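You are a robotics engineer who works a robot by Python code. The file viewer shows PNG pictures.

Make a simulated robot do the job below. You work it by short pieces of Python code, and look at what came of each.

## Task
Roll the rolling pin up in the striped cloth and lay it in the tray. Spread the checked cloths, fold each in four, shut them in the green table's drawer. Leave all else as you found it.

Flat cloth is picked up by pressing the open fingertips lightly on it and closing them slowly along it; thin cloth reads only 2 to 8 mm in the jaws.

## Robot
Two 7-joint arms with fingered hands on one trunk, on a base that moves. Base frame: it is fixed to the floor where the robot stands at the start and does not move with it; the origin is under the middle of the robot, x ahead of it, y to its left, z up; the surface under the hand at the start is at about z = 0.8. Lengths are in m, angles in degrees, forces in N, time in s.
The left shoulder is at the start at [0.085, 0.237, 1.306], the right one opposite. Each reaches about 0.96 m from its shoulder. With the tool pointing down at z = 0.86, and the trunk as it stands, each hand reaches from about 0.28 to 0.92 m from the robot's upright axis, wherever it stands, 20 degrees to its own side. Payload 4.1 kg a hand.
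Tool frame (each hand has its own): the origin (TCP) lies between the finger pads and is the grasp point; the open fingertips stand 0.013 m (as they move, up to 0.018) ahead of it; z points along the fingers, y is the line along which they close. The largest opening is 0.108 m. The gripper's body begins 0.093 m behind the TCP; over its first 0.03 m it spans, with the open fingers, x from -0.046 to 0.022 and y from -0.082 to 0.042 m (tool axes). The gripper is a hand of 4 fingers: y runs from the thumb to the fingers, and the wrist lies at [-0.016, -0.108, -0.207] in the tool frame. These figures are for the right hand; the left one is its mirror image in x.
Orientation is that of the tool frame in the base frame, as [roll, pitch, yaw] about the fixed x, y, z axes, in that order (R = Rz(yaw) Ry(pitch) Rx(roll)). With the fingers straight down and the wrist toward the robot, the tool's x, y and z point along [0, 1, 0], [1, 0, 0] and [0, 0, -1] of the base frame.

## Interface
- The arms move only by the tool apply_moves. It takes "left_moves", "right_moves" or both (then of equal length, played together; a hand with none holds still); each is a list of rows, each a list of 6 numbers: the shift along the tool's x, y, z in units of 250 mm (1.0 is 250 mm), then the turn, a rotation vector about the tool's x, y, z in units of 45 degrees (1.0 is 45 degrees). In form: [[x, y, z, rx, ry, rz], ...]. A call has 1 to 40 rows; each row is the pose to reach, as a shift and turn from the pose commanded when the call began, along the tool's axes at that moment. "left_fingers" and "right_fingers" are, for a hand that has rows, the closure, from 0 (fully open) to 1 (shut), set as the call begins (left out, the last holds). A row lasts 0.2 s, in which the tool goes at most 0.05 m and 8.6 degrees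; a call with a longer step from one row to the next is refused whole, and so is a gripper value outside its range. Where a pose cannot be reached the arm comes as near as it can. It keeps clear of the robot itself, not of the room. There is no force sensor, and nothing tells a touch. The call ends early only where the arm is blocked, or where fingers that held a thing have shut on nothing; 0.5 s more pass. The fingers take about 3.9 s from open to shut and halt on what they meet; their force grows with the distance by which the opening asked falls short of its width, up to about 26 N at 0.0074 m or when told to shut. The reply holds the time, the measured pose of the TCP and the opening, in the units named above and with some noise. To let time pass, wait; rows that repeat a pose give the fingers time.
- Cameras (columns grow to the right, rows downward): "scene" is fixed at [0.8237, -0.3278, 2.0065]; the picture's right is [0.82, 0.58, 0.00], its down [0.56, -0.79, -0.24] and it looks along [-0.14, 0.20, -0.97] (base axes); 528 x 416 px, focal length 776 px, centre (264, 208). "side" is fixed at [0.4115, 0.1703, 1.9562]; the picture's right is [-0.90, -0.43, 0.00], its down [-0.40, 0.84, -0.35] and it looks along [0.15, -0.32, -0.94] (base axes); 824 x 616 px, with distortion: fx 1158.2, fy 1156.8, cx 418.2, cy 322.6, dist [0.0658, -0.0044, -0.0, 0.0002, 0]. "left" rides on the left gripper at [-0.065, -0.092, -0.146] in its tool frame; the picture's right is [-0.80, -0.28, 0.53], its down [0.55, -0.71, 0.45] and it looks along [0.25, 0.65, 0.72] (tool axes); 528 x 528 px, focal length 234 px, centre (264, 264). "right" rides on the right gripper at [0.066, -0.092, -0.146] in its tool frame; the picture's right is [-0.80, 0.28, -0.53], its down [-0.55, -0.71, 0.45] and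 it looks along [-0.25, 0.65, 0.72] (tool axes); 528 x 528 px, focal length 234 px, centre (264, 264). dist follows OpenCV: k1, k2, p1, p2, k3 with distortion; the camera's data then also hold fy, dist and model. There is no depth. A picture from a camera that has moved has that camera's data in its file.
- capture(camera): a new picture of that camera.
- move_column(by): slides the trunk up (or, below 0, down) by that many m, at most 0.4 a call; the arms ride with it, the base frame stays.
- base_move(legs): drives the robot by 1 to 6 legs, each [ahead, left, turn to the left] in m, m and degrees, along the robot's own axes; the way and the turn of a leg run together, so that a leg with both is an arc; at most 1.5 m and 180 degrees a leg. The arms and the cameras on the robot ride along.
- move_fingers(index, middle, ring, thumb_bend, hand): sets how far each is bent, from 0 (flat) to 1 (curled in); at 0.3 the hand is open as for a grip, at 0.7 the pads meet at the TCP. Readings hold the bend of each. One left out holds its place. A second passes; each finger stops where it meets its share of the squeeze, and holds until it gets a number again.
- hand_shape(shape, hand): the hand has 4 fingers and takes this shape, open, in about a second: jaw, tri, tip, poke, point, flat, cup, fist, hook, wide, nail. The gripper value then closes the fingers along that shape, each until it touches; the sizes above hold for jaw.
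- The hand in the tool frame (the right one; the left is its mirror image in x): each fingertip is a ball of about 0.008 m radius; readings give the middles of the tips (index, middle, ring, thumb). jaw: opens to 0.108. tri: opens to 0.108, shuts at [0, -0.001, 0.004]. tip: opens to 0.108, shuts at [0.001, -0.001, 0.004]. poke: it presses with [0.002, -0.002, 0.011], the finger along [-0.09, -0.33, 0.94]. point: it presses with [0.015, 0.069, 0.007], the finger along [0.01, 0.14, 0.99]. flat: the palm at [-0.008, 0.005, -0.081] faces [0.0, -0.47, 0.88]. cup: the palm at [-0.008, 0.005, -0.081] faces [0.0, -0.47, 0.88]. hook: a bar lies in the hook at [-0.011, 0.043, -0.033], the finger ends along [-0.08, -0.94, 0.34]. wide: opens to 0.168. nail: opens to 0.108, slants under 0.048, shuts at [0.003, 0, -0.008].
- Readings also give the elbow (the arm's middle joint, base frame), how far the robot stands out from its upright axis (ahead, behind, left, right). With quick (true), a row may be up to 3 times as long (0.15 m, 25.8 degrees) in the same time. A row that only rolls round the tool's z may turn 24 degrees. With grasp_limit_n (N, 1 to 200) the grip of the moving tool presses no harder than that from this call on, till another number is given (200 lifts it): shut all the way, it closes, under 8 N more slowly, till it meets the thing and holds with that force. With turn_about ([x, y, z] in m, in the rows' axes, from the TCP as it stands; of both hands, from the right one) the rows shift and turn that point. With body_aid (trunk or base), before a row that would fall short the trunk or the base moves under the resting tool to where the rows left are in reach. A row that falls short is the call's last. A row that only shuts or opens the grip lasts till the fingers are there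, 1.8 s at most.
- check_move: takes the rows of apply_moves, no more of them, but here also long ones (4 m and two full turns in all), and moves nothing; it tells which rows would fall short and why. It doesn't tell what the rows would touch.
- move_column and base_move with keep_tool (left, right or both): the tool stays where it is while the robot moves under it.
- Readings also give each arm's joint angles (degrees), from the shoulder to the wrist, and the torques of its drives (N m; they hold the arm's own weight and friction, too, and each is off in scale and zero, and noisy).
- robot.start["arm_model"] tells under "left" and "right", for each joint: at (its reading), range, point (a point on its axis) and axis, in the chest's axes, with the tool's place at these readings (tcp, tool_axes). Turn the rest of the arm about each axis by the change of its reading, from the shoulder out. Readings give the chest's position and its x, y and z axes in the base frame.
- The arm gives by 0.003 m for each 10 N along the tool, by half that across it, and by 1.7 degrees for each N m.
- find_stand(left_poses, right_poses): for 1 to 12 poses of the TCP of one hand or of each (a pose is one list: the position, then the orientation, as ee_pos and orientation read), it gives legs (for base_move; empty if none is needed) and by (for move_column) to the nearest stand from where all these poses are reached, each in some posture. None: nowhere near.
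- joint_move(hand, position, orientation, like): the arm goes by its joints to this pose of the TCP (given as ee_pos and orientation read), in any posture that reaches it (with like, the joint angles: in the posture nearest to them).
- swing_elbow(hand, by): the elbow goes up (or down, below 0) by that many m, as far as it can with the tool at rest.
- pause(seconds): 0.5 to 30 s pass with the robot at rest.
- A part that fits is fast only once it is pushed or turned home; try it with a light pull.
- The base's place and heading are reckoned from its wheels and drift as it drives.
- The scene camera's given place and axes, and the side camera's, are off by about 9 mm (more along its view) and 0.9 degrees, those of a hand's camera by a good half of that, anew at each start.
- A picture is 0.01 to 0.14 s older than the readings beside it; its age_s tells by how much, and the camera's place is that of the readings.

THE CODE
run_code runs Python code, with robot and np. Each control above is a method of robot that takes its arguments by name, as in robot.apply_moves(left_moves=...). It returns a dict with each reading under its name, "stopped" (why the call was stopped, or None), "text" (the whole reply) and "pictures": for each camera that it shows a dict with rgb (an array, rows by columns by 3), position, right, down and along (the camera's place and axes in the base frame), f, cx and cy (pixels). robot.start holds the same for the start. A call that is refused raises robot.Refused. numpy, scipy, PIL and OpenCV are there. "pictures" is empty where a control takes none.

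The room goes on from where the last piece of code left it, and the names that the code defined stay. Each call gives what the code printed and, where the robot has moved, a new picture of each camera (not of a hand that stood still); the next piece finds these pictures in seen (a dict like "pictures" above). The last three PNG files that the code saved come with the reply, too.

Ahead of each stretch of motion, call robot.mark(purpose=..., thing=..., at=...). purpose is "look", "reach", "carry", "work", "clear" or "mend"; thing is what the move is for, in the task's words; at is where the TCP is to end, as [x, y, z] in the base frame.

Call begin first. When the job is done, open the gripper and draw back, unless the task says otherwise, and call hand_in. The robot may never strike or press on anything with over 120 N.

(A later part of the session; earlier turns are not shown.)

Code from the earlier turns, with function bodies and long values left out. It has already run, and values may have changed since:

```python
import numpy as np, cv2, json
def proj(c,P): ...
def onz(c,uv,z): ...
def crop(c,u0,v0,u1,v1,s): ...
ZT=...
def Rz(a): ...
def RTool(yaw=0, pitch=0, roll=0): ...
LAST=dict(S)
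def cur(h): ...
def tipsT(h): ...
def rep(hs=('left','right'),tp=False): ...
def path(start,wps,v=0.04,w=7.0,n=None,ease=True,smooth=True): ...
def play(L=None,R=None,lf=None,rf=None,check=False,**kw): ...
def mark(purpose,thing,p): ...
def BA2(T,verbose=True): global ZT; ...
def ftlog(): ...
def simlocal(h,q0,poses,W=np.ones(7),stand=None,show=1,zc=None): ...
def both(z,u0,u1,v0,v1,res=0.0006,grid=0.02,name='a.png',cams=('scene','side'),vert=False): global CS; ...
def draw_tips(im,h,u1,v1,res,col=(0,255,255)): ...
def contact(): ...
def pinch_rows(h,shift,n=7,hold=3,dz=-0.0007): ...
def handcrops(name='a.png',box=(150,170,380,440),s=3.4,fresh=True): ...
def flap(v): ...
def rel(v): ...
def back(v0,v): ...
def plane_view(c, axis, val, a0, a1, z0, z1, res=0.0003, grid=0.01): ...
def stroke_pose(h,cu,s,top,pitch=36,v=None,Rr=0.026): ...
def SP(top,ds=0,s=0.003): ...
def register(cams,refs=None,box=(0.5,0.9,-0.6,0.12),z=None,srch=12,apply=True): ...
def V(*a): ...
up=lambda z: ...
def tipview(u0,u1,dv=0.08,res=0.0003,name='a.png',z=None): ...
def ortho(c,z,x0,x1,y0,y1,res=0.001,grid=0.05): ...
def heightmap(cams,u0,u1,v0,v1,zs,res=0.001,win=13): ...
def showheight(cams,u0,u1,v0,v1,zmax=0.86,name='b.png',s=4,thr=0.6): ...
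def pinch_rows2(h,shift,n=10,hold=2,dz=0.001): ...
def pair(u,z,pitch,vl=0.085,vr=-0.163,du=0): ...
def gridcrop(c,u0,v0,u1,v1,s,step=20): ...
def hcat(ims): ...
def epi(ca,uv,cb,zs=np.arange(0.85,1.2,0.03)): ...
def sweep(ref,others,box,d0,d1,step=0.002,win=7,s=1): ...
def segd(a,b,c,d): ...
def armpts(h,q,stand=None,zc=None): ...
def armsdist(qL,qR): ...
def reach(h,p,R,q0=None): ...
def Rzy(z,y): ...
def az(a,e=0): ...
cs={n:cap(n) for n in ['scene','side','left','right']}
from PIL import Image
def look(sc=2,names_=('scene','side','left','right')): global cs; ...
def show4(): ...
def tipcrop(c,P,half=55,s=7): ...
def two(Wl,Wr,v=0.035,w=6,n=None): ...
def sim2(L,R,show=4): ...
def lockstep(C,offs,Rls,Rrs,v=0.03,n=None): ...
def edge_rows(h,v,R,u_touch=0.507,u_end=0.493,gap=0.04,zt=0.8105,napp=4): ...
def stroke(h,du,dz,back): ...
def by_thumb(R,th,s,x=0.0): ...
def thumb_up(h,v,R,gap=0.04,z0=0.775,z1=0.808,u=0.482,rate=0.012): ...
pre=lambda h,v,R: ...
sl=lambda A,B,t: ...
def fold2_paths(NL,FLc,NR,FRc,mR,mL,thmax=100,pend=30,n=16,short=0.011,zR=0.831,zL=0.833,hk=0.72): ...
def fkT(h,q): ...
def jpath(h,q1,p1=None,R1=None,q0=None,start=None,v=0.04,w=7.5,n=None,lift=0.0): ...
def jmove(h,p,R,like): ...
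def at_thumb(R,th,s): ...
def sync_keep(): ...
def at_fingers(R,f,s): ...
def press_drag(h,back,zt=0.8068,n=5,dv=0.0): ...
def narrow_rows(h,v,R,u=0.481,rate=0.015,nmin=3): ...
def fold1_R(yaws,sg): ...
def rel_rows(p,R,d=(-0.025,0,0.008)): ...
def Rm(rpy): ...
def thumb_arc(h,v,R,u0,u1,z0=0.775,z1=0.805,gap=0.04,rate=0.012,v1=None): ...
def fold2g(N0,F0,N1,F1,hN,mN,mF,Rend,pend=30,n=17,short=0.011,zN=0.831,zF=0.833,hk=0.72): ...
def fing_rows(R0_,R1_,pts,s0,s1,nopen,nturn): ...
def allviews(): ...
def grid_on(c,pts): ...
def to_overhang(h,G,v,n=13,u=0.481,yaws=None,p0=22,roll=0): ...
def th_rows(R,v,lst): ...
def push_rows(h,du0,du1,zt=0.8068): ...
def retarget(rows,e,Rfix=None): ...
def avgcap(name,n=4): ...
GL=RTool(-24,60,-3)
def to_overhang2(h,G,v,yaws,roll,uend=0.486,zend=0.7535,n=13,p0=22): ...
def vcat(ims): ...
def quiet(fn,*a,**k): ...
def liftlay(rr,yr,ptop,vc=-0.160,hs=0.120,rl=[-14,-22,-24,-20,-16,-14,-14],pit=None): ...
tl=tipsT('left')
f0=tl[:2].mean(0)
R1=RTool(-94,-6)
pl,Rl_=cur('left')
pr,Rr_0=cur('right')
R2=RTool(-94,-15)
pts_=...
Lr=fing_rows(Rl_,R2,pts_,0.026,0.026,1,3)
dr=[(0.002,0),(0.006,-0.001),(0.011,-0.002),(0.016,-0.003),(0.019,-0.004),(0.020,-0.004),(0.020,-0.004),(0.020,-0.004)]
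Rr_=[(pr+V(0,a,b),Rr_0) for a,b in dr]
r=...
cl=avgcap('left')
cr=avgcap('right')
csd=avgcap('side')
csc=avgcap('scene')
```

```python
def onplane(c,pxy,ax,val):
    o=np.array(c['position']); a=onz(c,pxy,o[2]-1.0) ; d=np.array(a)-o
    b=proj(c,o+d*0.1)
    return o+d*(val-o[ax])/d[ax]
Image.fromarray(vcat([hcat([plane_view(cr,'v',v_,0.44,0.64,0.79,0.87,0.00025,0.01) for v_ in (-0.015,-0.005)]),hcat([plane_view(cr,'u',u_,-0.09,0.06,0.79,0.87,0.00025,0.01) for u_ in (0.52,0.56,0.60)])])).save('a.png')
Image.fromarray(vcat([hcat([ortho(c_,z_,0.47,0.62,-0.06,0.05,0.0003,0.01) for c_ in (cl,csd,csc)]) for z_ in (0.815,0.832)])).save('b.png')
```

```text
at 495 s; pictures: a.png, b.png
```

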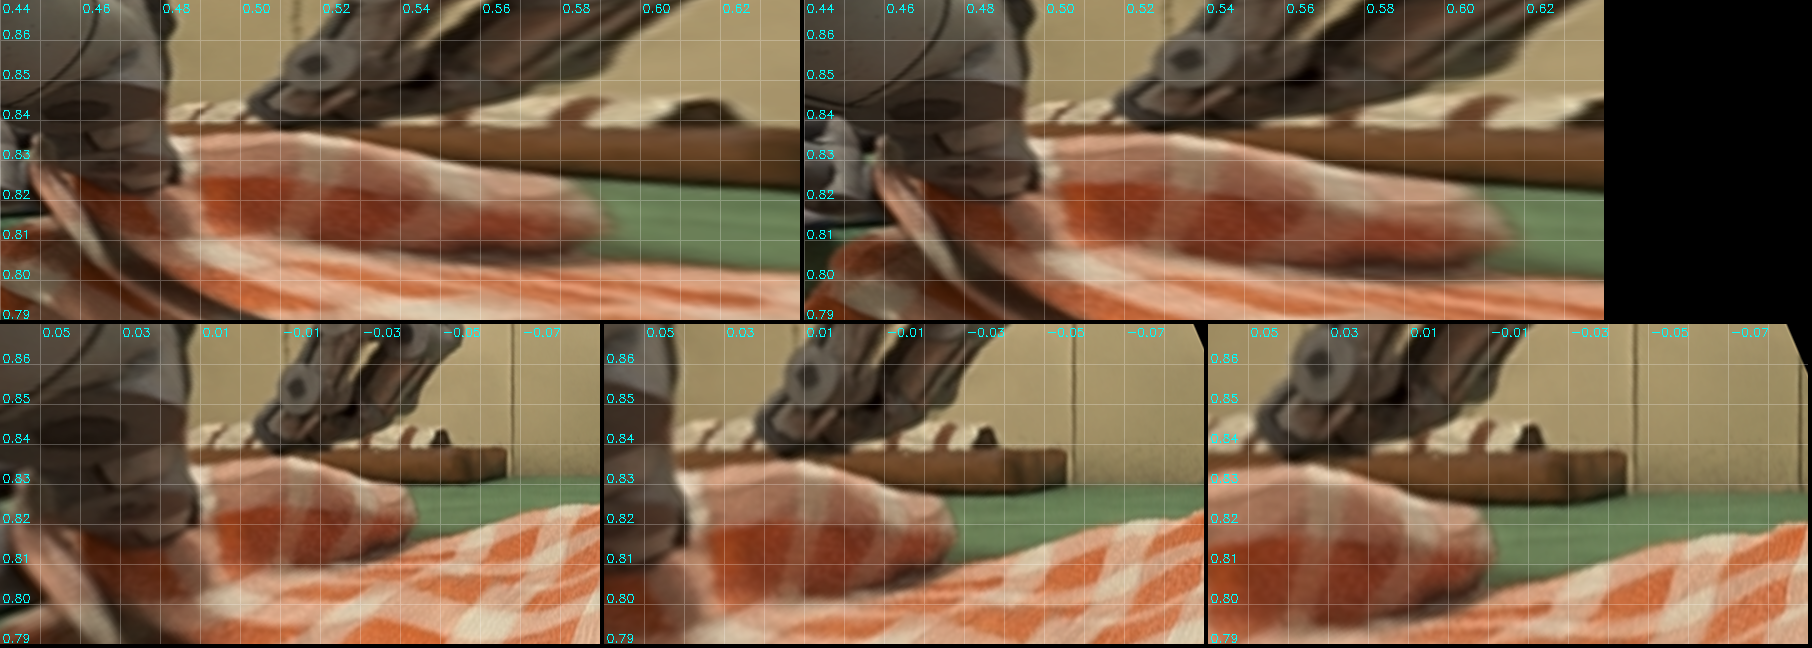

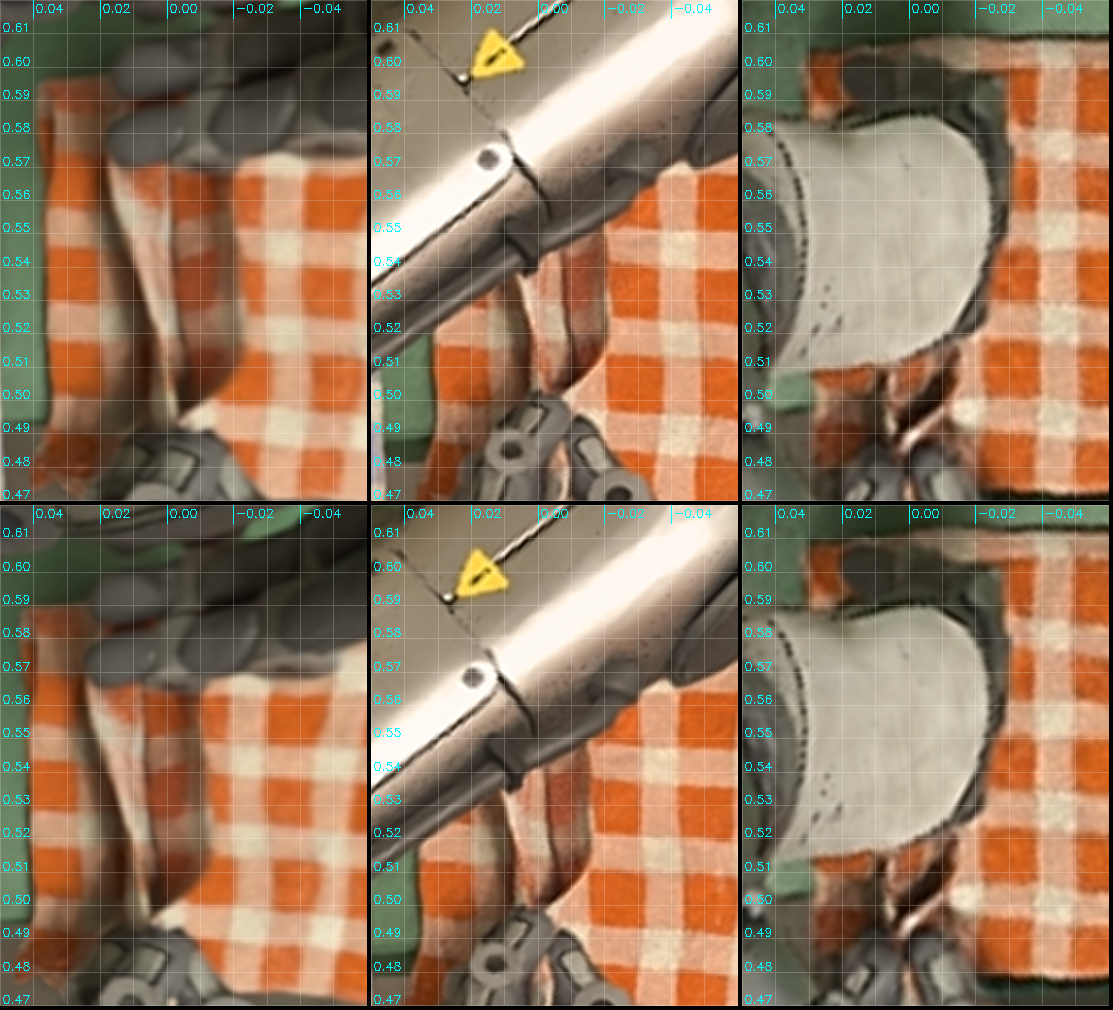

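```python
pl,Rl_=cur('left'); pr,Rr_0=cur('right'); tr=tipsT('right'); th0=tr[3]; print(th0)
ptsA=[(0.576,0.010,0.851),(0.569,-0.012,0.853),(0.564,-0.032,0.847),(0.562,-0.040,0.834),(0.562,-0.038,0.823)]
LA=fing_rows(Rl_,Rl_,ptsA,0.026,0.026,1,1)
ptsB=[(0.562,-0.033,0.8200),(0.562,-0.024,0.8190),(0.562,-0.014,0.8187),(0.562,-0.004,0.8187),(0.562,0.006,0.8187),(0.562,0.015,0.8195),(0.562,0.021,0.825),(0.561,0.024,0.837),(0.559,0.025,0.850)]
LB=fing_rows(Rl_,Rl_,ptsB,0.026,0.026,1,1)
Rb=sl(Rr_0,RTool(22,62,3),0.55)
thp=[(0.000,0.002,0.000),(0.000,0.006,0.000),(0.001,0.012,-0.001),(0.001,0.019,-0.002),(0.001,0.026,-0.002),(0.000,0.031,0.000),(-0.006,0.034,0.005),(-0.018,0.034,0.011),(-0.030,0.032,0.015)]
RB=[]
for k,d in enumerate(thp):
    s=min(0.024,0.0095+0.014*0.2*(k+1)); Rk=sl(Rr_0,Rb,min(1,(k+1)/7)); RB.append((by_thumb(Rk,th0+V(*d),s),Rk))
    print(k,np.round(th0+V(*d),3),'index',np.round(RB[-1][0]+Rk@V(0.009,s,0.004),3))
sim2(LA+LB,[cur('right')]*5+RB,show=3)
r=play(LA+LB,[cur('right')]*5+RB,check=True)
```

```text
[ 0.4831 -0.0038  0.8271]
0 [ 0.483 -0.002  0.827] index [0.476 0.022 0.818]
1 [0.483 0.002 0.827] index [0.476 0.032 0.822]
2 [0.484 0.008 0.826] index [0.477 0.044 0.826]
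3 [0.484 0.015 0.825] index [0.479 0.057 0.831]
4 [0.484 0.022 0.825] index [0.481 0.068 0.838]
5 [0.483 0.027 0.827] index [0.483 0.072 0.846]
6 [0.477 0.03  0.832] index [0.479 0.073 0.856]
7 [0.465 0.03  0.838] index [0.467 0.073 0.862]
8 [0.453 0.028 0.842] index [0.455 0.071 0.866]
0 [0.578 0.034 0.862] err 0.000 [ 46  40 -53  94  75 -75 -42] elb [0.327 0.295 1.114]
3 [ 0.564 -0.016  0.845] err 0.000 [ 45  35 -56  95  70 -74 -38] elb [0.333 0.268 1.097]
6 [0.564 0.    0.83 ] err 0.000 [ 44  36 -56  93  70 -72 -40] elb [0.326 0.274 1.093]
9 [0.564 0.03  0.829] err 0.000 [ 43  39 -55  94  72 -72 -43] elb [0.317 0.293 1.098]
12 [0.563 0.048 0.848] err 0.000 [ 43  42 -53  96  74 -73 -43] elb [0.313 0.309 1.109]
13 [0.561 0.049 0.861] err 0.000 [ 43  43 -53  98  75 -74 -42] elb [0.313 0.314 1.114]
0 [0.478 0.006 0.829] err 0.000 [ 17  14 -70  95 -25 -31 -31] elb [ 0.175 -0.428  0.942]
3 [0.478 0.006 0.829] err 0.000 [ 17  14 -70  95 -25 -31 -31] elb [ 0.175 -0.428  0.942]
6 [0.478 0.017 0.83 ] err 0.000 [  9   8 -61  91 -30 -20 -25] elb [ 0.121 -0.397  0.924]
9 [0.482 0.043 0.837] err 0.000 [ -2  -6 -48  84 -33  -4 -22] elb [ 0.051 -0.314  0.921]
12 [0.466 0.048 0.855] err 0.000 [-10 -12 -44  85 -32   3 -21] elb [ 0.005 -0.274  0.931]
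13 [0.454 0.046 0.859] err 0.000 [-12 -11 -45  87 -32   2 -21] elb [-0.007 -0.277  0.932]
min arm dist 0.124
every row is in reach
left fingertips at the last pose, as now bent (base frame): [[0.514, -0.199, 0.85], [0.53, -0.207, 0.85], [0.545, -0.217, 0.854], [0.546, -0.159, 0.865]]
right fingertips at the last pose, as now bent (base frame): [[0.436, -0.134, 0.854], [0.443, -0.149, 0.864], [0.441, -0.163, 0.875], [0.431, -0.149, 0.85]]
at 495 s; pictures: scene, side
```

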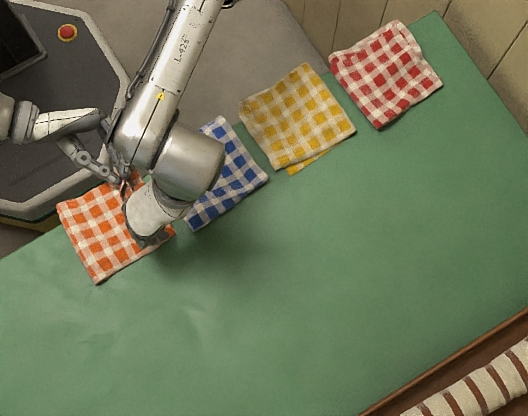

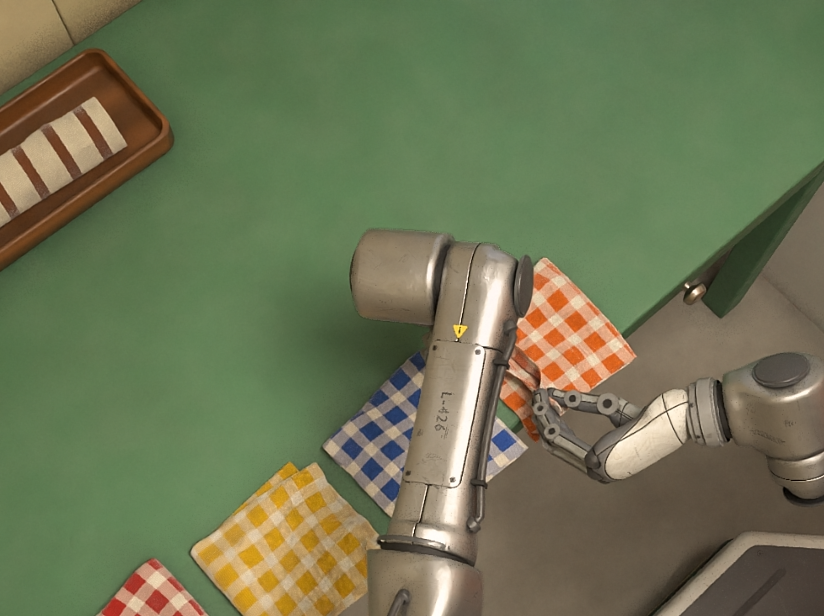

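```python
Rb=Rz(16)@sl(Rr_0,RTool(22,62,3),0.40)
RB=[]
for k,d in enumerate(thp):
    s=min(0.024,0.0095+0.014*0.2*(k+1)); Rk=sl(Rr_0,Rb,min(1,(k+1)/6)); RB.append((by_thumb(Rk,th0+V(*d),s),Rk))
    print(k,np.round(th0+V(*d),3),'index',np.round(RB[-1][0]+Rk@V(0.009,s,0.004),3))
sim2(LA+LB,[cur('right')]*5+RB,show=3)
r=play(LA+LB,[cur('right')]*5+RB,check=True)
if 'every row is in reach' in r['text']:
    mark('mend','orange checked cloth',LB[-1][0])
    r=play(LA,None); print(r['stopped'])
    r=play(LB,RB,rf=0.70); print(r['stopped']); rep(tp=True)
    look()
    Image.fromarray(hcat([ortho(cs[k],ZT+0.006,0.43,0.66,-0.16,0.09,0.0004,0.02) for k in ('left','scene','side')])).save('b.png')
    Image.fromarray(np.hstack([crop(cs['left'],180,120,480,400,3),crop(cs['right'],90,220,390,500,3)])).save('c.png')
```

```text
0 [ 0.483 -0.002  0.827] index [0.474 0.021 0.818]
1 [0.483 0.002 0.827] index [0.472 0.031 0.82 ]
2 [0.484 0.008 0.826] index [0.472 0.043 0.823]
3 [0.484 0.015 0.825] index [0.47  0.055 0.828]
4 [0.484 0.022 0.825] index [0.468 0.067 0.834]
5 [0.483 0.027 0.827] index [0.467 0.071 0.841]
6 [0.477 0.03  0.832] index [0.461 0.074 0.846]
7 [0.465 0.03  0.838] index [0.449 0.074 0.852]
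8 [0.453 0.028 0.842] index [0.437 0.072 0.856]
0 [0.578 0.034 0.862] err 0.000 [ 46  40 -53  94  75 -75 -42] elb [0.327 0.295 1.114]
3 [ 0.564 -0.016  0.845] err 0.000 [ 45  35 -56  95  70 -74 -38] elb [0.333 0.268 1.097]
6 [0.564 0.    0.83 ] err 0.000 [ 44  36 -56  93  70 -72 -40] elb [0.326 0.274 1.093]
9 [0.564 0.03  0.829] err 0.000 [ 43  39 -55  94  72 -72 -43] elb [0.317 0.293 1.098]
12 [0.563 0.048 0.848] err 0.000 [ 43  42 -53  96  74 -73 -43] elb [0.313 0.309 1.109]
13 [0.561 0.049 0.861] err 0.000 [ 43  43 -53  98  75 -74 -42] elb [0.313 0.314 1.114]
0 [0.478 0.006 0.829] err 0.000 [ 17  14 -70  95 -25 -31 -31] elb [ 0.175 -0.428  0.942]
3 [0.478 0.006 0.829] err 0.000 [ 17  14 -70  95 -25 -31 -31] elb [ 0.175 -0.428  0.942]
6 [0.477 0.016 0.829] err 0.000 [ 15  13 -66  93 -22 -21 -27] elb [ 0.162 -0.427  0.937]
9 [0.476 0.042 0.835] err 0.000 [ 13  10 -62  88 -16  -6 -23] elb [ 0.147 -0.408  0.931]
12 [0.457 0.05  0.85 ] err 0.000 [ 11  10 -62  91 -15  -4 -21] elb [ 0.133 -0.408  0.927]
13 [0.445 0.048 0.854] err 0.000 [  9  10 -62  93 -16  -6 -21] elb [ 0.124 -0.412  0.926]
min arm dist 0.126
every row is in reach
left fingertips at the last pose, as now bent (base frame): [[0.514, -0.199, 0.85], [0.53, -0.207, 0.85], [0.545, -0.217, 0.854], [0.546, -0.159, 0.865]]
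right fingertips at the last pose, as now bent (base frame): [[0.426, -0.129, 0.848], [0.437, -0.138, 0.861], [0.439, -0.149, 0.875], [0.427, -0.146, 0.847]]
None
None
t 498.8 stand [-0.026 -0.135  0.337] chest z 1.3007
left p [0.5605 0.0483 0.8609] err mm [-0.2 -0.7  0.3] deg [ 0.2 -0.   0. ] gap 0.035 bend [0.57, 0.57, 0.57, 0.57] elb [0.314 0.314 1.113]
   q [43.2, 42.9, -52.7, 99.3, 73.9, -74.6, -40.9] tq [23.27, 7.71, 8.39, 3.95, -0.61, 0.27, 0.1]
   tips [[-0.0076, 0.0245, 0.0042], [0.0102, 0.0263, 0.0038], [0.0282, 0.026, 0.0003], [0.0029, -0.0271, 0.0022]] z [0.8504 0.8503 0.8538 0.8659]
right p [0.4453 0.0467 0.8546] err mm [-0.1 -0.9  0.3] deg [-0.2 -0.1  0.2] gap 0.0313 bend [0.58, 0.58, 0.58, 0.58] elb [ 0.124 -0.415  0.925]
   q [9.0, 10.7, -62.3, 94.2, -16.0, -5.9, -21.1] tq [6.06, -4.79, 3.09, 6.51, -1.12, 1.33, -0.03]
   tips [[0.0089, 0.0239, 0.0045], [-0.0101, 0.024, 0.0042], [-0.0271, 0.0239, 0.0012], [-0.0019, -0.0251, 0.0029]] z [0.8562 0.8709 0.8852 0.8436]
at 499 s; pictures: scene, right, left, side, b.png, c.png
```

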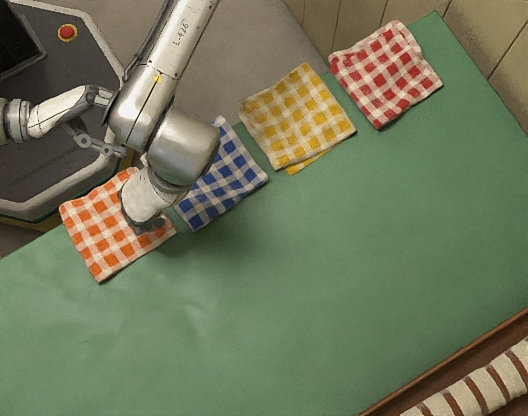

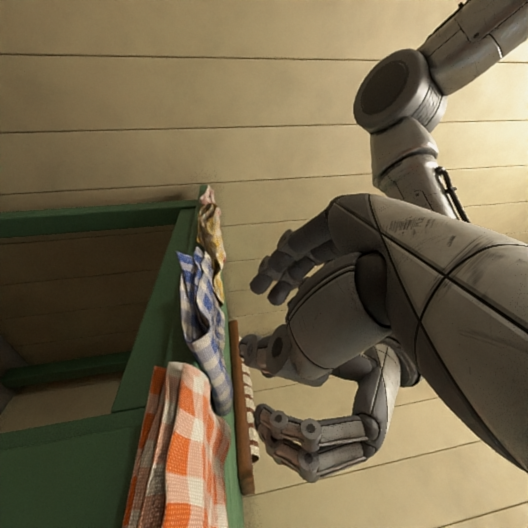

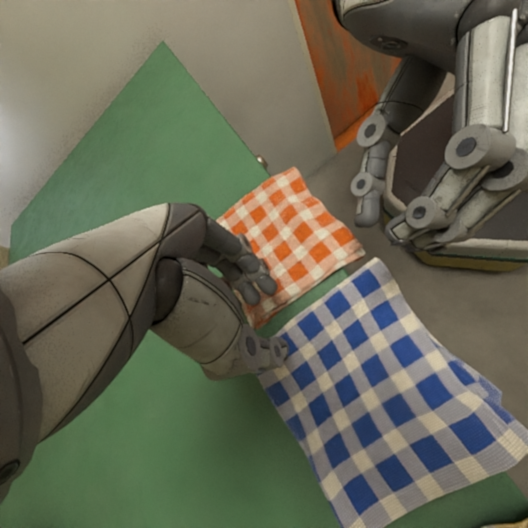

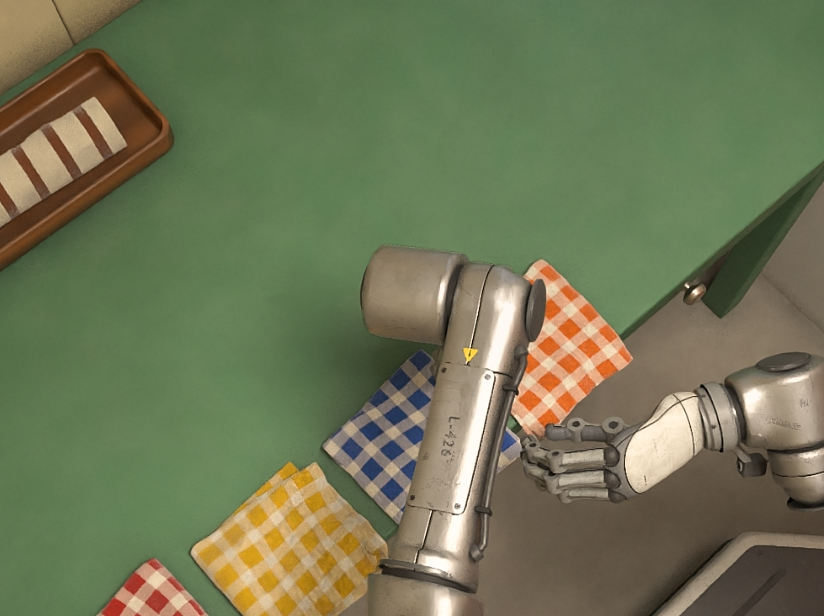

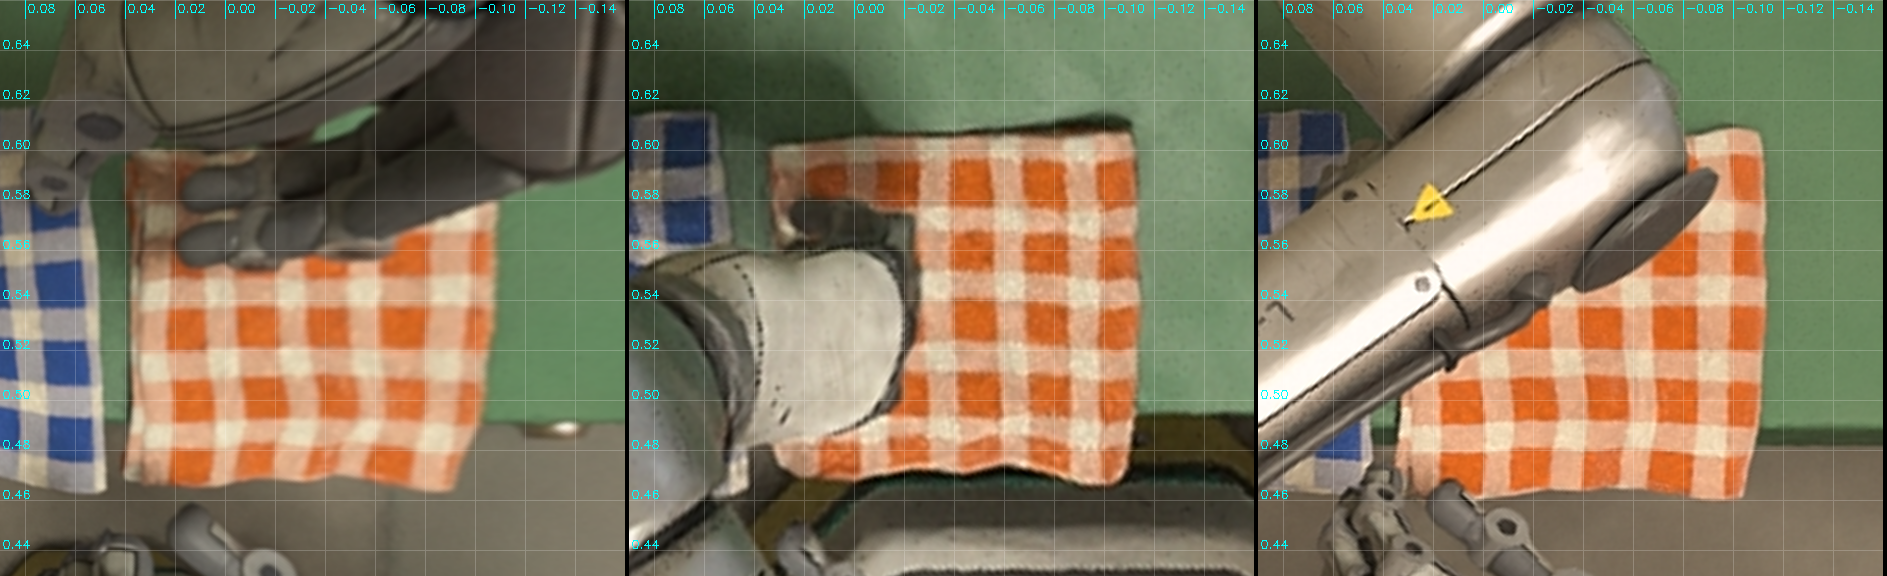

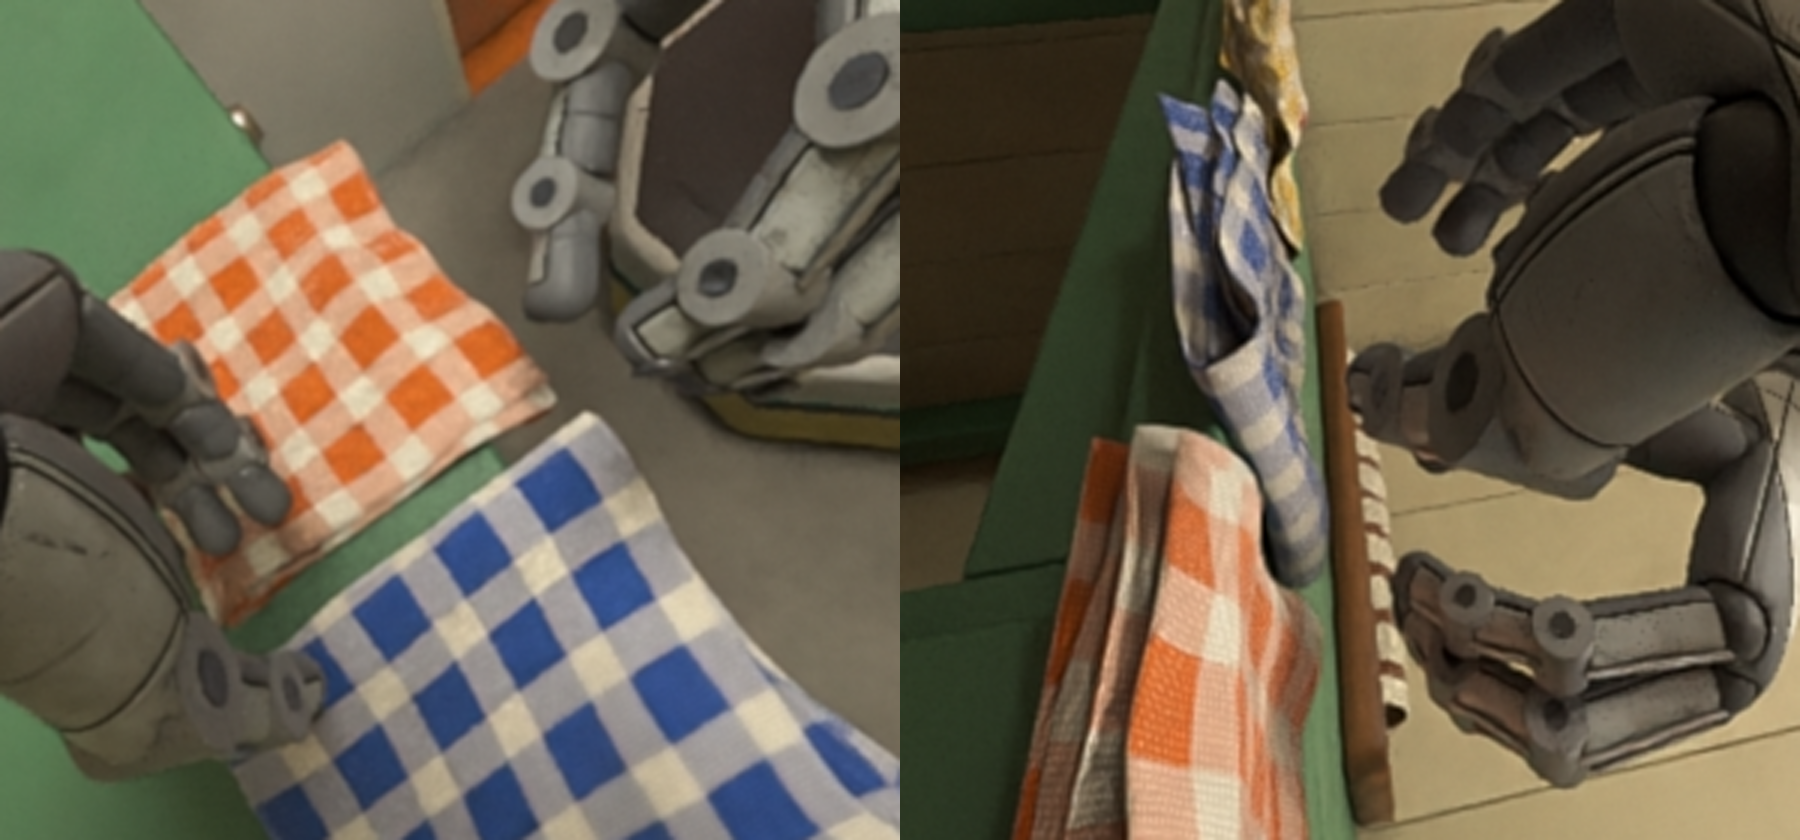

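```python
cl=avgcap('left'); cr=avgcap('right'); csd=avgcap('side')
print(cl['position'],cr['position'],csd['position'])
print({k:v for k,v in LAST.items() if 'out' in k or 'stand' in k})
Image.fromarray(hcat([plane_view(cr,'u',0.468,-0.08,0.22,0.72,0.86,0.0003,0.01),cv2.resize(cr['rgb'],None,fx=1.7,fy=1.7,interpolation=cv2.INTER_CUBIC)])).save('a.png')
Image.fromarray(hcat([crop(csd,660,260,740,340,8),crop(cl,240,140,290,190,12)])).save('b.png')
print(LAST['text'] if 'text' in LAST else LAST.keys())
```

```text
[0.4957 0.1031 1.0265] [ 0.3199 -0.0768  0.8353] [0.309  0.3229 1.9575]
{'stands out': [0.66, 0.29, 0.53, 0.35], "left joints allow a turn about the tool's z of": [160.0, -120.0], "right joints allow a turn about the tool's z of": [30.0, -130.0]}
t: 498.8
left_ee_pos: [0.5322, -0.1826, 0.8609]
left_orientation: [-164.8, 0.0, -27.1]
left_finger_gap: 0.035
left_shape: jaw
left_bend: [0.57, 0.57, 0.57, 0.57]
left_fingertips: [[-0.0076, 0.0245, 0.0042], [0.0102, 0.0263, 0.0038], [0.0282, 0.026, 0.0003], [0.0029, -0.0271, 0.0022]]
left_joint angles: [43.2, 42.9, -52.7, 99.3, 73.9, -74.6, -40.9]
left_joint torques: [23.27, 7.71, 8.39, 3.95, -0.61, 0.27, 0.1]
left_elbow: [0.41, 0.159, 1.113]
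right_ee_pos: [0.4256, -0.1388, 0.8546]
right_orientation: [137.3, 49.4, 136.8]
right_finger_gap: 0.0313
right_shape: jaw
right_bend: [0.58, 0.58, 0.58, 0.58]
right_fingertips: [[0.0089, 0.0239, 0.0045], [-0.0101, 0.024, 0.0042], [-0.0271, 0.0239, 0.0012], [-0.0019, -0.0251, 0.0029]]
right_joint angles: [9.0, 10.7, -62.3, 94.2, -16.0, -5.9, -21.1]
right_joint torques: [6.06, -4.79, 3.09, 6.51, -1.12, 1.33, -0.03]
right_elbow: [-0.051, -0.437, 0.925]
left joints allow a turn about the tool's z of: [160.0, -120.0]
right joints allow a turn about the tool's z of: [30.0, -130.0]
trunk travel left (down, up): [-0.807, 0.133]
robot x, y, heading: [-0.0789, -0.121, -22.8]
stands out: [0.66, 0.29, 0.53, 0.35]
chest position: [-0.0763, -0.1218, 1.3007]
chest axes: [[0.9227, -0.3855, -0.0017], [0.3855, 0.9227, -0.0005], [0.0018, -0.0002, 1.0]]
at 499 s; pictures: a.png, b.png
```

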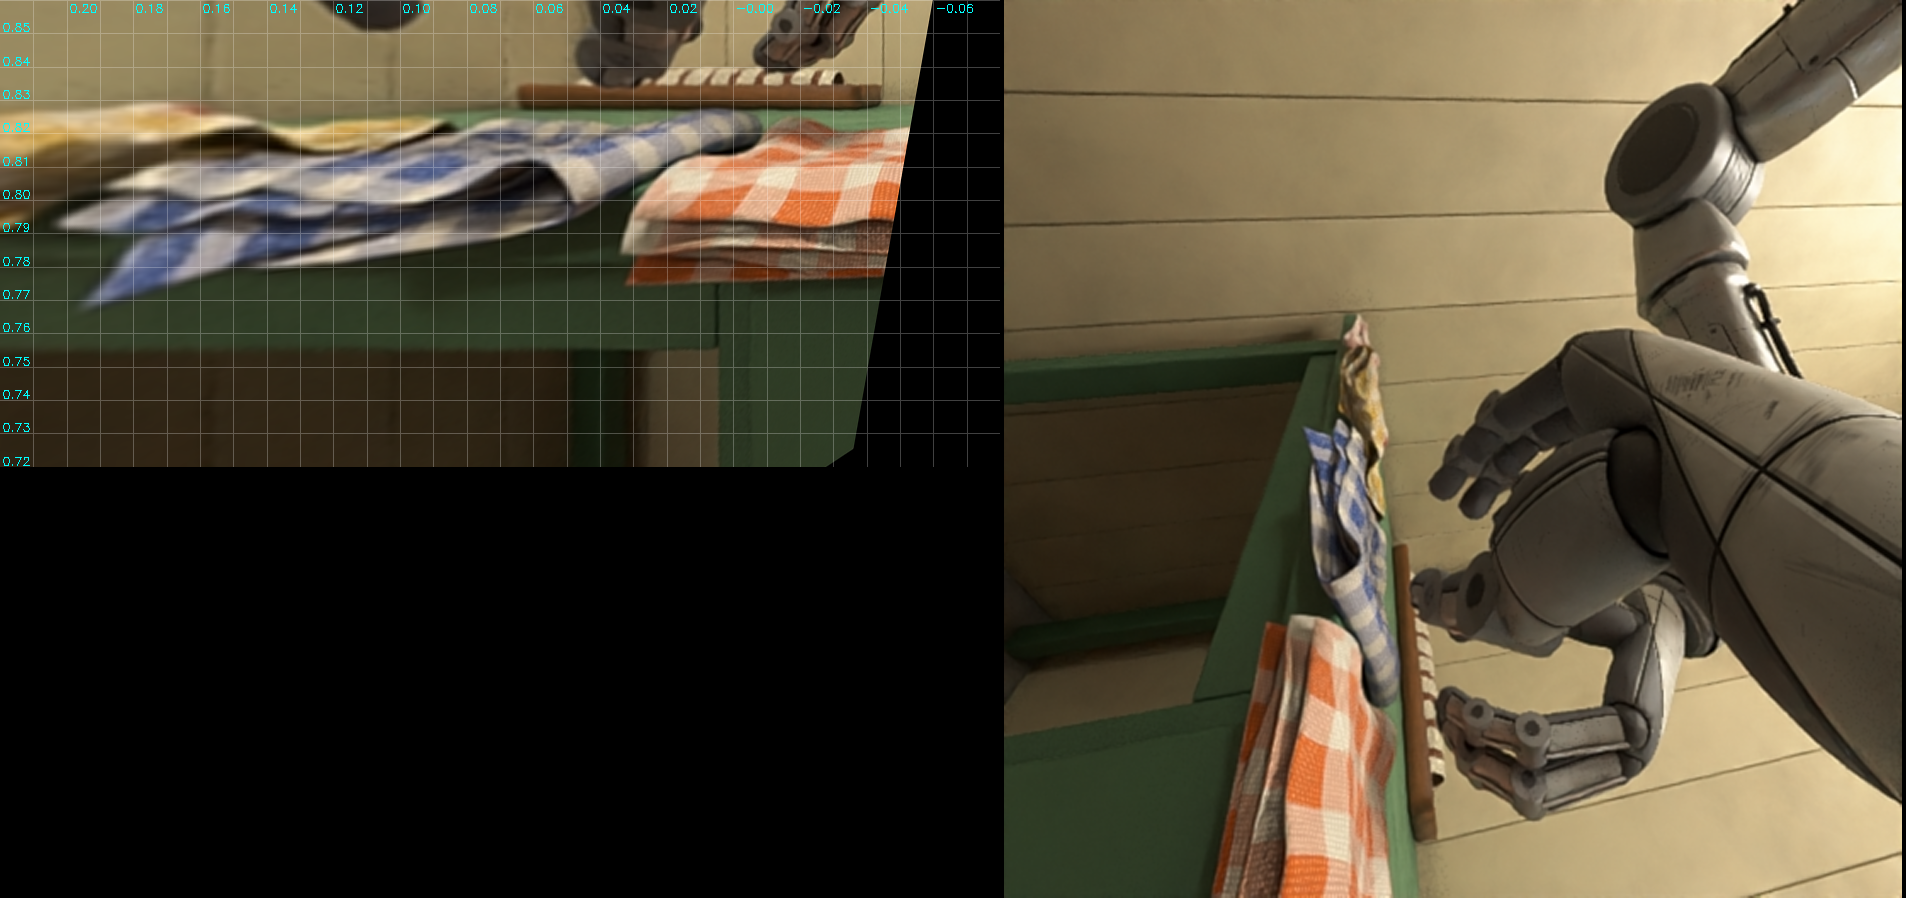

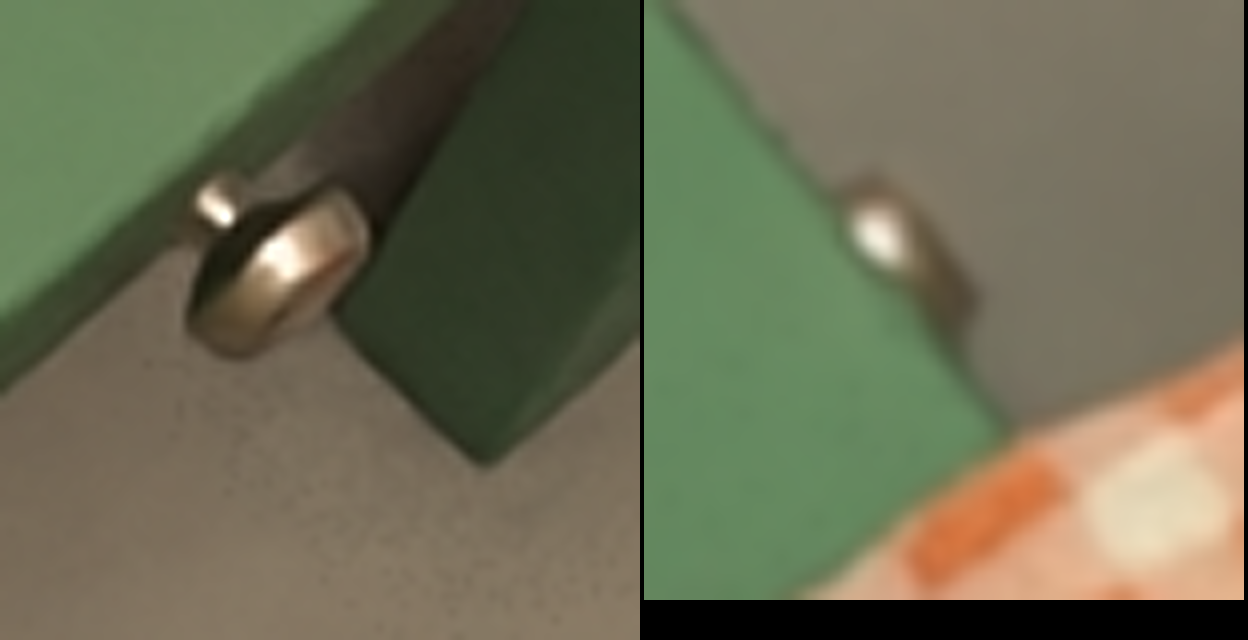

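```python
def KRot(yaw,down,tilt=0):
    z=Rz(yaw)@V(np.cos(np.radians(down)),0,-np.sin(np.radians(down))); y=Rz(yaw)@V(0,np.cos(np.radians(tilt)),np.sin(np.radians(tilt)))
    return Rzy(z,y)
KR=KRot(6,10,0)
pl,Rl_=cur('left'); pr,Rr_0=cur('right')
vO=-0.036
Wl=[(V(0.545,0.045,0.885),RTool(-72,-4)),(V(0.50,0.02,0.895),RTool(-42,16)),(V(0.455,-0.02,0.865),RTool(-30,40,-4)),
    (by_thumb(RTool(-27,54,-3),V(0.432,vO,0.795),0.036),RTool(-27,54,-3)),(by_thumb(GL,V(0.440,vO,0.762),0.04),GL),(by_thumb(GL,V(0.479,vO,0.756),0.04),GL)]
Wr=[(V(0.42,0.0,0.855),sl(Rr_0,KR,0.15)),(V(0.405,-0.12,0.82),sl(Rr_0,KR,0.5)),(V(0.405,-0.22,0.755),sl(Rr_0,KR,0.9)),(V(0.425,-0.255,0.716),KR),(V(0.445,-0.254,0.711),KR)]
Lr=path(cur('left'),Wl,v=0.03,w=7); n=len(Lr); Rr_=path(cur('right'),Wr,v=0.035,w=7,n=n-3); Rr_=Rr_+[Rr_[-1]]*3
print(n)
pull=[(V(u_,-0.25,0.706),KR) for u_ in (0.47,0.492,0.46,0.43,0.40,0.37,0.34,0.31,0.28,0.25,0.23)]
sim2(Lr+[Lr[-1]]*len(pull),Rr_+pull,show=3)
r=play(Lr+[Lr[-1]]*len(pull),Rr_+pull,check=True)
```

```text
19
0 [0.559 0.049 0.865] err 0.000 [ 42  44 -51 100  74 -73 -39] elb [0.306 0.32  1.112]
3 [0.546 0.045 0.885] err 0.000 [ 34  47 -45 108  69 -65 -22] elb [0.263 0.349 1.096]
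6 [0.524 0.035 0.892] err 0.000 [ 21  47 -39 119  51 -55  -3] elb [0.192 0.362 1.056]
9 [0.495 0.017 0.894] err 0.000 [  5  38 -33 126  27 -49  10] elb [0.1   0.327 0.992]
12 [ 0.458 -0.015  0.87 ] err 0.000 [-12  25 -31 122  13 -24   5] elb [-0.019  0.25   0.949]
15 [ 0.45  -0.044  0.817] err 0.000 [-18  15 -33 103  11  13  -6] elb [-0.056  0.184  0.936]
18 [ 0.495 -0.043  0.792] err 0.000 [-11  13 -33  91  14  22  -7] elb [-0.008  0.17   0.925]
21 [ 0.495 -0.043  0.792] err 0.000 [-11  13 -33  91  14  22  -7] elb [-0.008  0.17   0.925]
24 [ 0.495 -0.043  0.792] err 0.000 [-11  13 -33  91  14  22  -7] elb [-0.008  0.17   0.925]
27 [ 0.495 -0.043  0.792] err 0.000 [-11  13 -33  91  14  22  -7] elb [-0.008  0.17   0.925]
29 [ 0.495 -0.043  0.792] err 0.000 [-11  13 -33  91  14  22  -7] elb [-0.008  0.17   0.925]
0 [0.437 0.036 0.855] err 0.000 [  8  12 -62  96 -17  -6 -22] elb [ 0.112 -0.422  0.925]
3 [ 0.413 -0.036  0.85 ] err 0.000 [  0  18 -59 103 -23  -6 -26] elb [ 0.058 -0.469  0.928]
6 [ 0.405 -0.109  0.825] err 0.000 [ -8  22 -53 103 -28   1 -31] elb [ 0.006 -0.497  0.938]
9 [ 0.405 -0.177  0.788] err 0.000 [-15  22 -44  98 -31  12 -40] elb [-0.04  -0.494  0.944]
12 [ 0.409 -0.237  0.739] err 0.000 [-18  18 -35  87 -30  24 -50] elb [-0.058 -0.473  0.942]
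15 [ 0.445 -0.254  0.711] err 0.000 [-13  16 -32  77 -28  28 -54] elb [-0.022 -0.461  0.931]
18 [ 0.445 -0.254  0.711] err 0.000 [-13  16 -32  77 -28  28 -54] elb [-0.022 -0.461  0.931]
21 [ 0.46  -0.25   0.706] err 0.000 [-11  15 -32  75 -27  29 -54] elb [-0.007 -0.456  0.928]
24 [ 0.37  -0.25   0.706] err 0.000 [-23  15 -32  82 -30  31 -58] elb [-0.085 -0.454  0.946]
27 [ 0.28  -0.25   0.706] err 0.000 [-33  15 -32  85 -31  36 -63] elb [-0.155 -0.445  0.975]
29 [ 0.23  -0.25   0.706] err 0.000 [-39  15 -32  85 -31  39 -67] elb [-0.187 -0.438  0.995]
min arm dist 0.165
every row is in reach
left fingertips at the last pose, as now bent (base frame): [[0.44, -0.258, 0.812], [0.454, -0.247, 0.812], [0.466, -0.233, 0.814], [0.429, -0.232, 0.767]]
right fingertips at the last pose, as now bent (base frame): [[0.121, -0.306, 0.696], [0.123, -0.306, 0.715], [0.123, -0.306, 0.732], [0.106, -0.353, 0.708]]
at 499 s; pictures: scene, side
```

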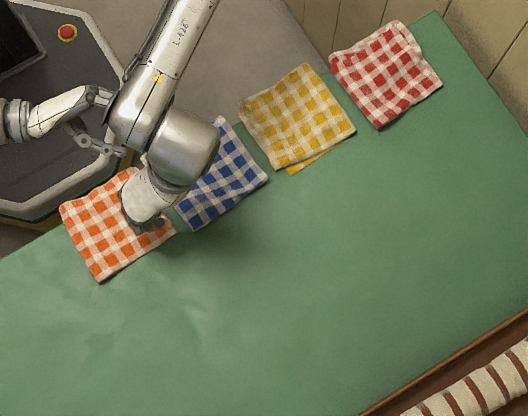

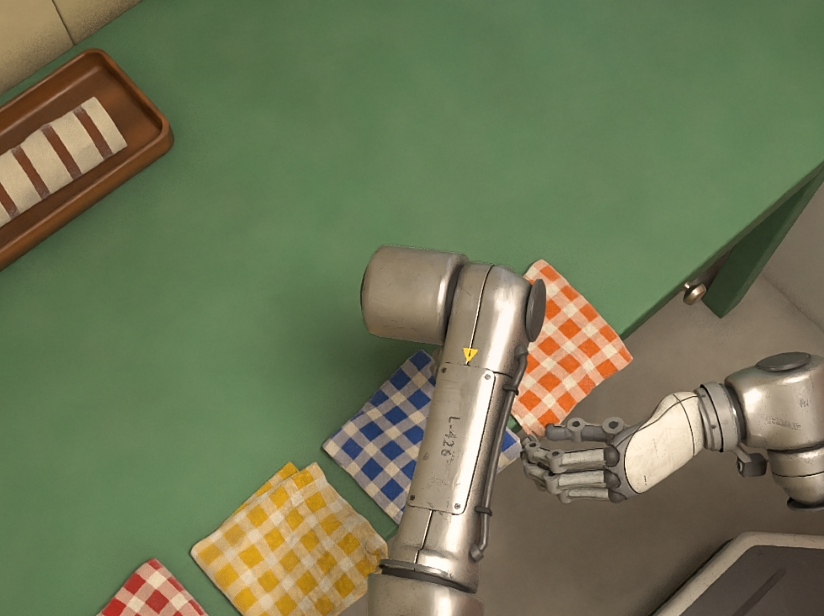

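```python
Wl=[(V(0.545,0.045,0.885),RTool(-72,-4)),(V(0.50,0.02,0.895),RTool(-42,16)),(V(0.455,-0.02,0.868),RTool(-30,40,-4)),
    (by_thumb(RTool(-27,54,-3),V(0.430,vO,0.795),0.044),RTool(-27,54,-3)),(by_thumb(GL,V(0.440,vO,0.760),0.044),GL),(by_thumb(GL,V(0.481,vO,0.755),0.044),GL)]
Lr=path(cur('left'),Wl,v=0.03,w=7); n=len(Lr); Rr_=path(cur('right'),Wr,v=0.035,w=7,n=n-2); Rr_=Rr_+[Rr_[-1]]*2
mark('reach','orange checked cloth and drawer knob',Lr[-1][0])
r=play(Lr,Rr_,lf=0.335,rf=0.53); print(r['stopped']); rep(tp=True)
look()
Image.fromarray(np.hstack([cv2.resize(cs[k]['rgb'],None,fx=1.7,fy=1.7,interpolation=cv2.INTER_CUBIC) for k in ('left','right')])).save('c.png')
Image.fromarray(hcat([plane_view(cs[k],'u',0.473,-0.14,0.06,0.74,0.85,0.00022) for k in ('left','right')])).save('b.png')
```

```text
None
t 503.0 stand [-0.026 -0.135  0.337] chest z 1.3007
left p [ 0.4982 -0.0452  0.7957] err mm [-0.6 -1.4  1.1] deg [ 0.1 -0.1 -0.1] gap 0.0731 bend [0.44, 0.44, 0.44, 0.42] elb [-0.006  0.17   0.925]
   q [-10.7, 12.6, -32.9, 91.4, 14.1, 21.6, -7.3] tq [5.3, -0.41, 2.02, 9.35, -1.16, 1.19, 0.1]
   tips [[-0.0079, 0.0433, 0.0042], [0.0102, 0.0431, 0.0046], [0.0279, 0.0444, 0.0001], [0.0048, -0.0439, 0.0036]] z [0.8313 0.8305 0.8335 0.7558]
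right p [ 0.4449 -0.2551  0.7118] err mm [-0.1 -1.1  0.8] deg [-0.   0.1 -0.1] gap 0.049 bend [0.51, 0.51, 0.51, 0.54] elb [-0.023 -0.461  0.932]
   q [-13.8, 15.8, -31.7, 77.7, -28.5, 28.5, -53.6] tq [1.62, 1.14, 1.69, 6.02, -0.53, 1.19, -0.06]
   tips [[0.0094, 0.0326, 0.0053], [-0.0108, 0.0332, 0.0043], [-0.0284, 0.034, 0.0009], [-0.0029, -0.034, 0.0031]] z [0.7016 0.7217 0.7396 0.7141]
at 503 s; pictures: scene, right, left, side, c.png, b.png
```

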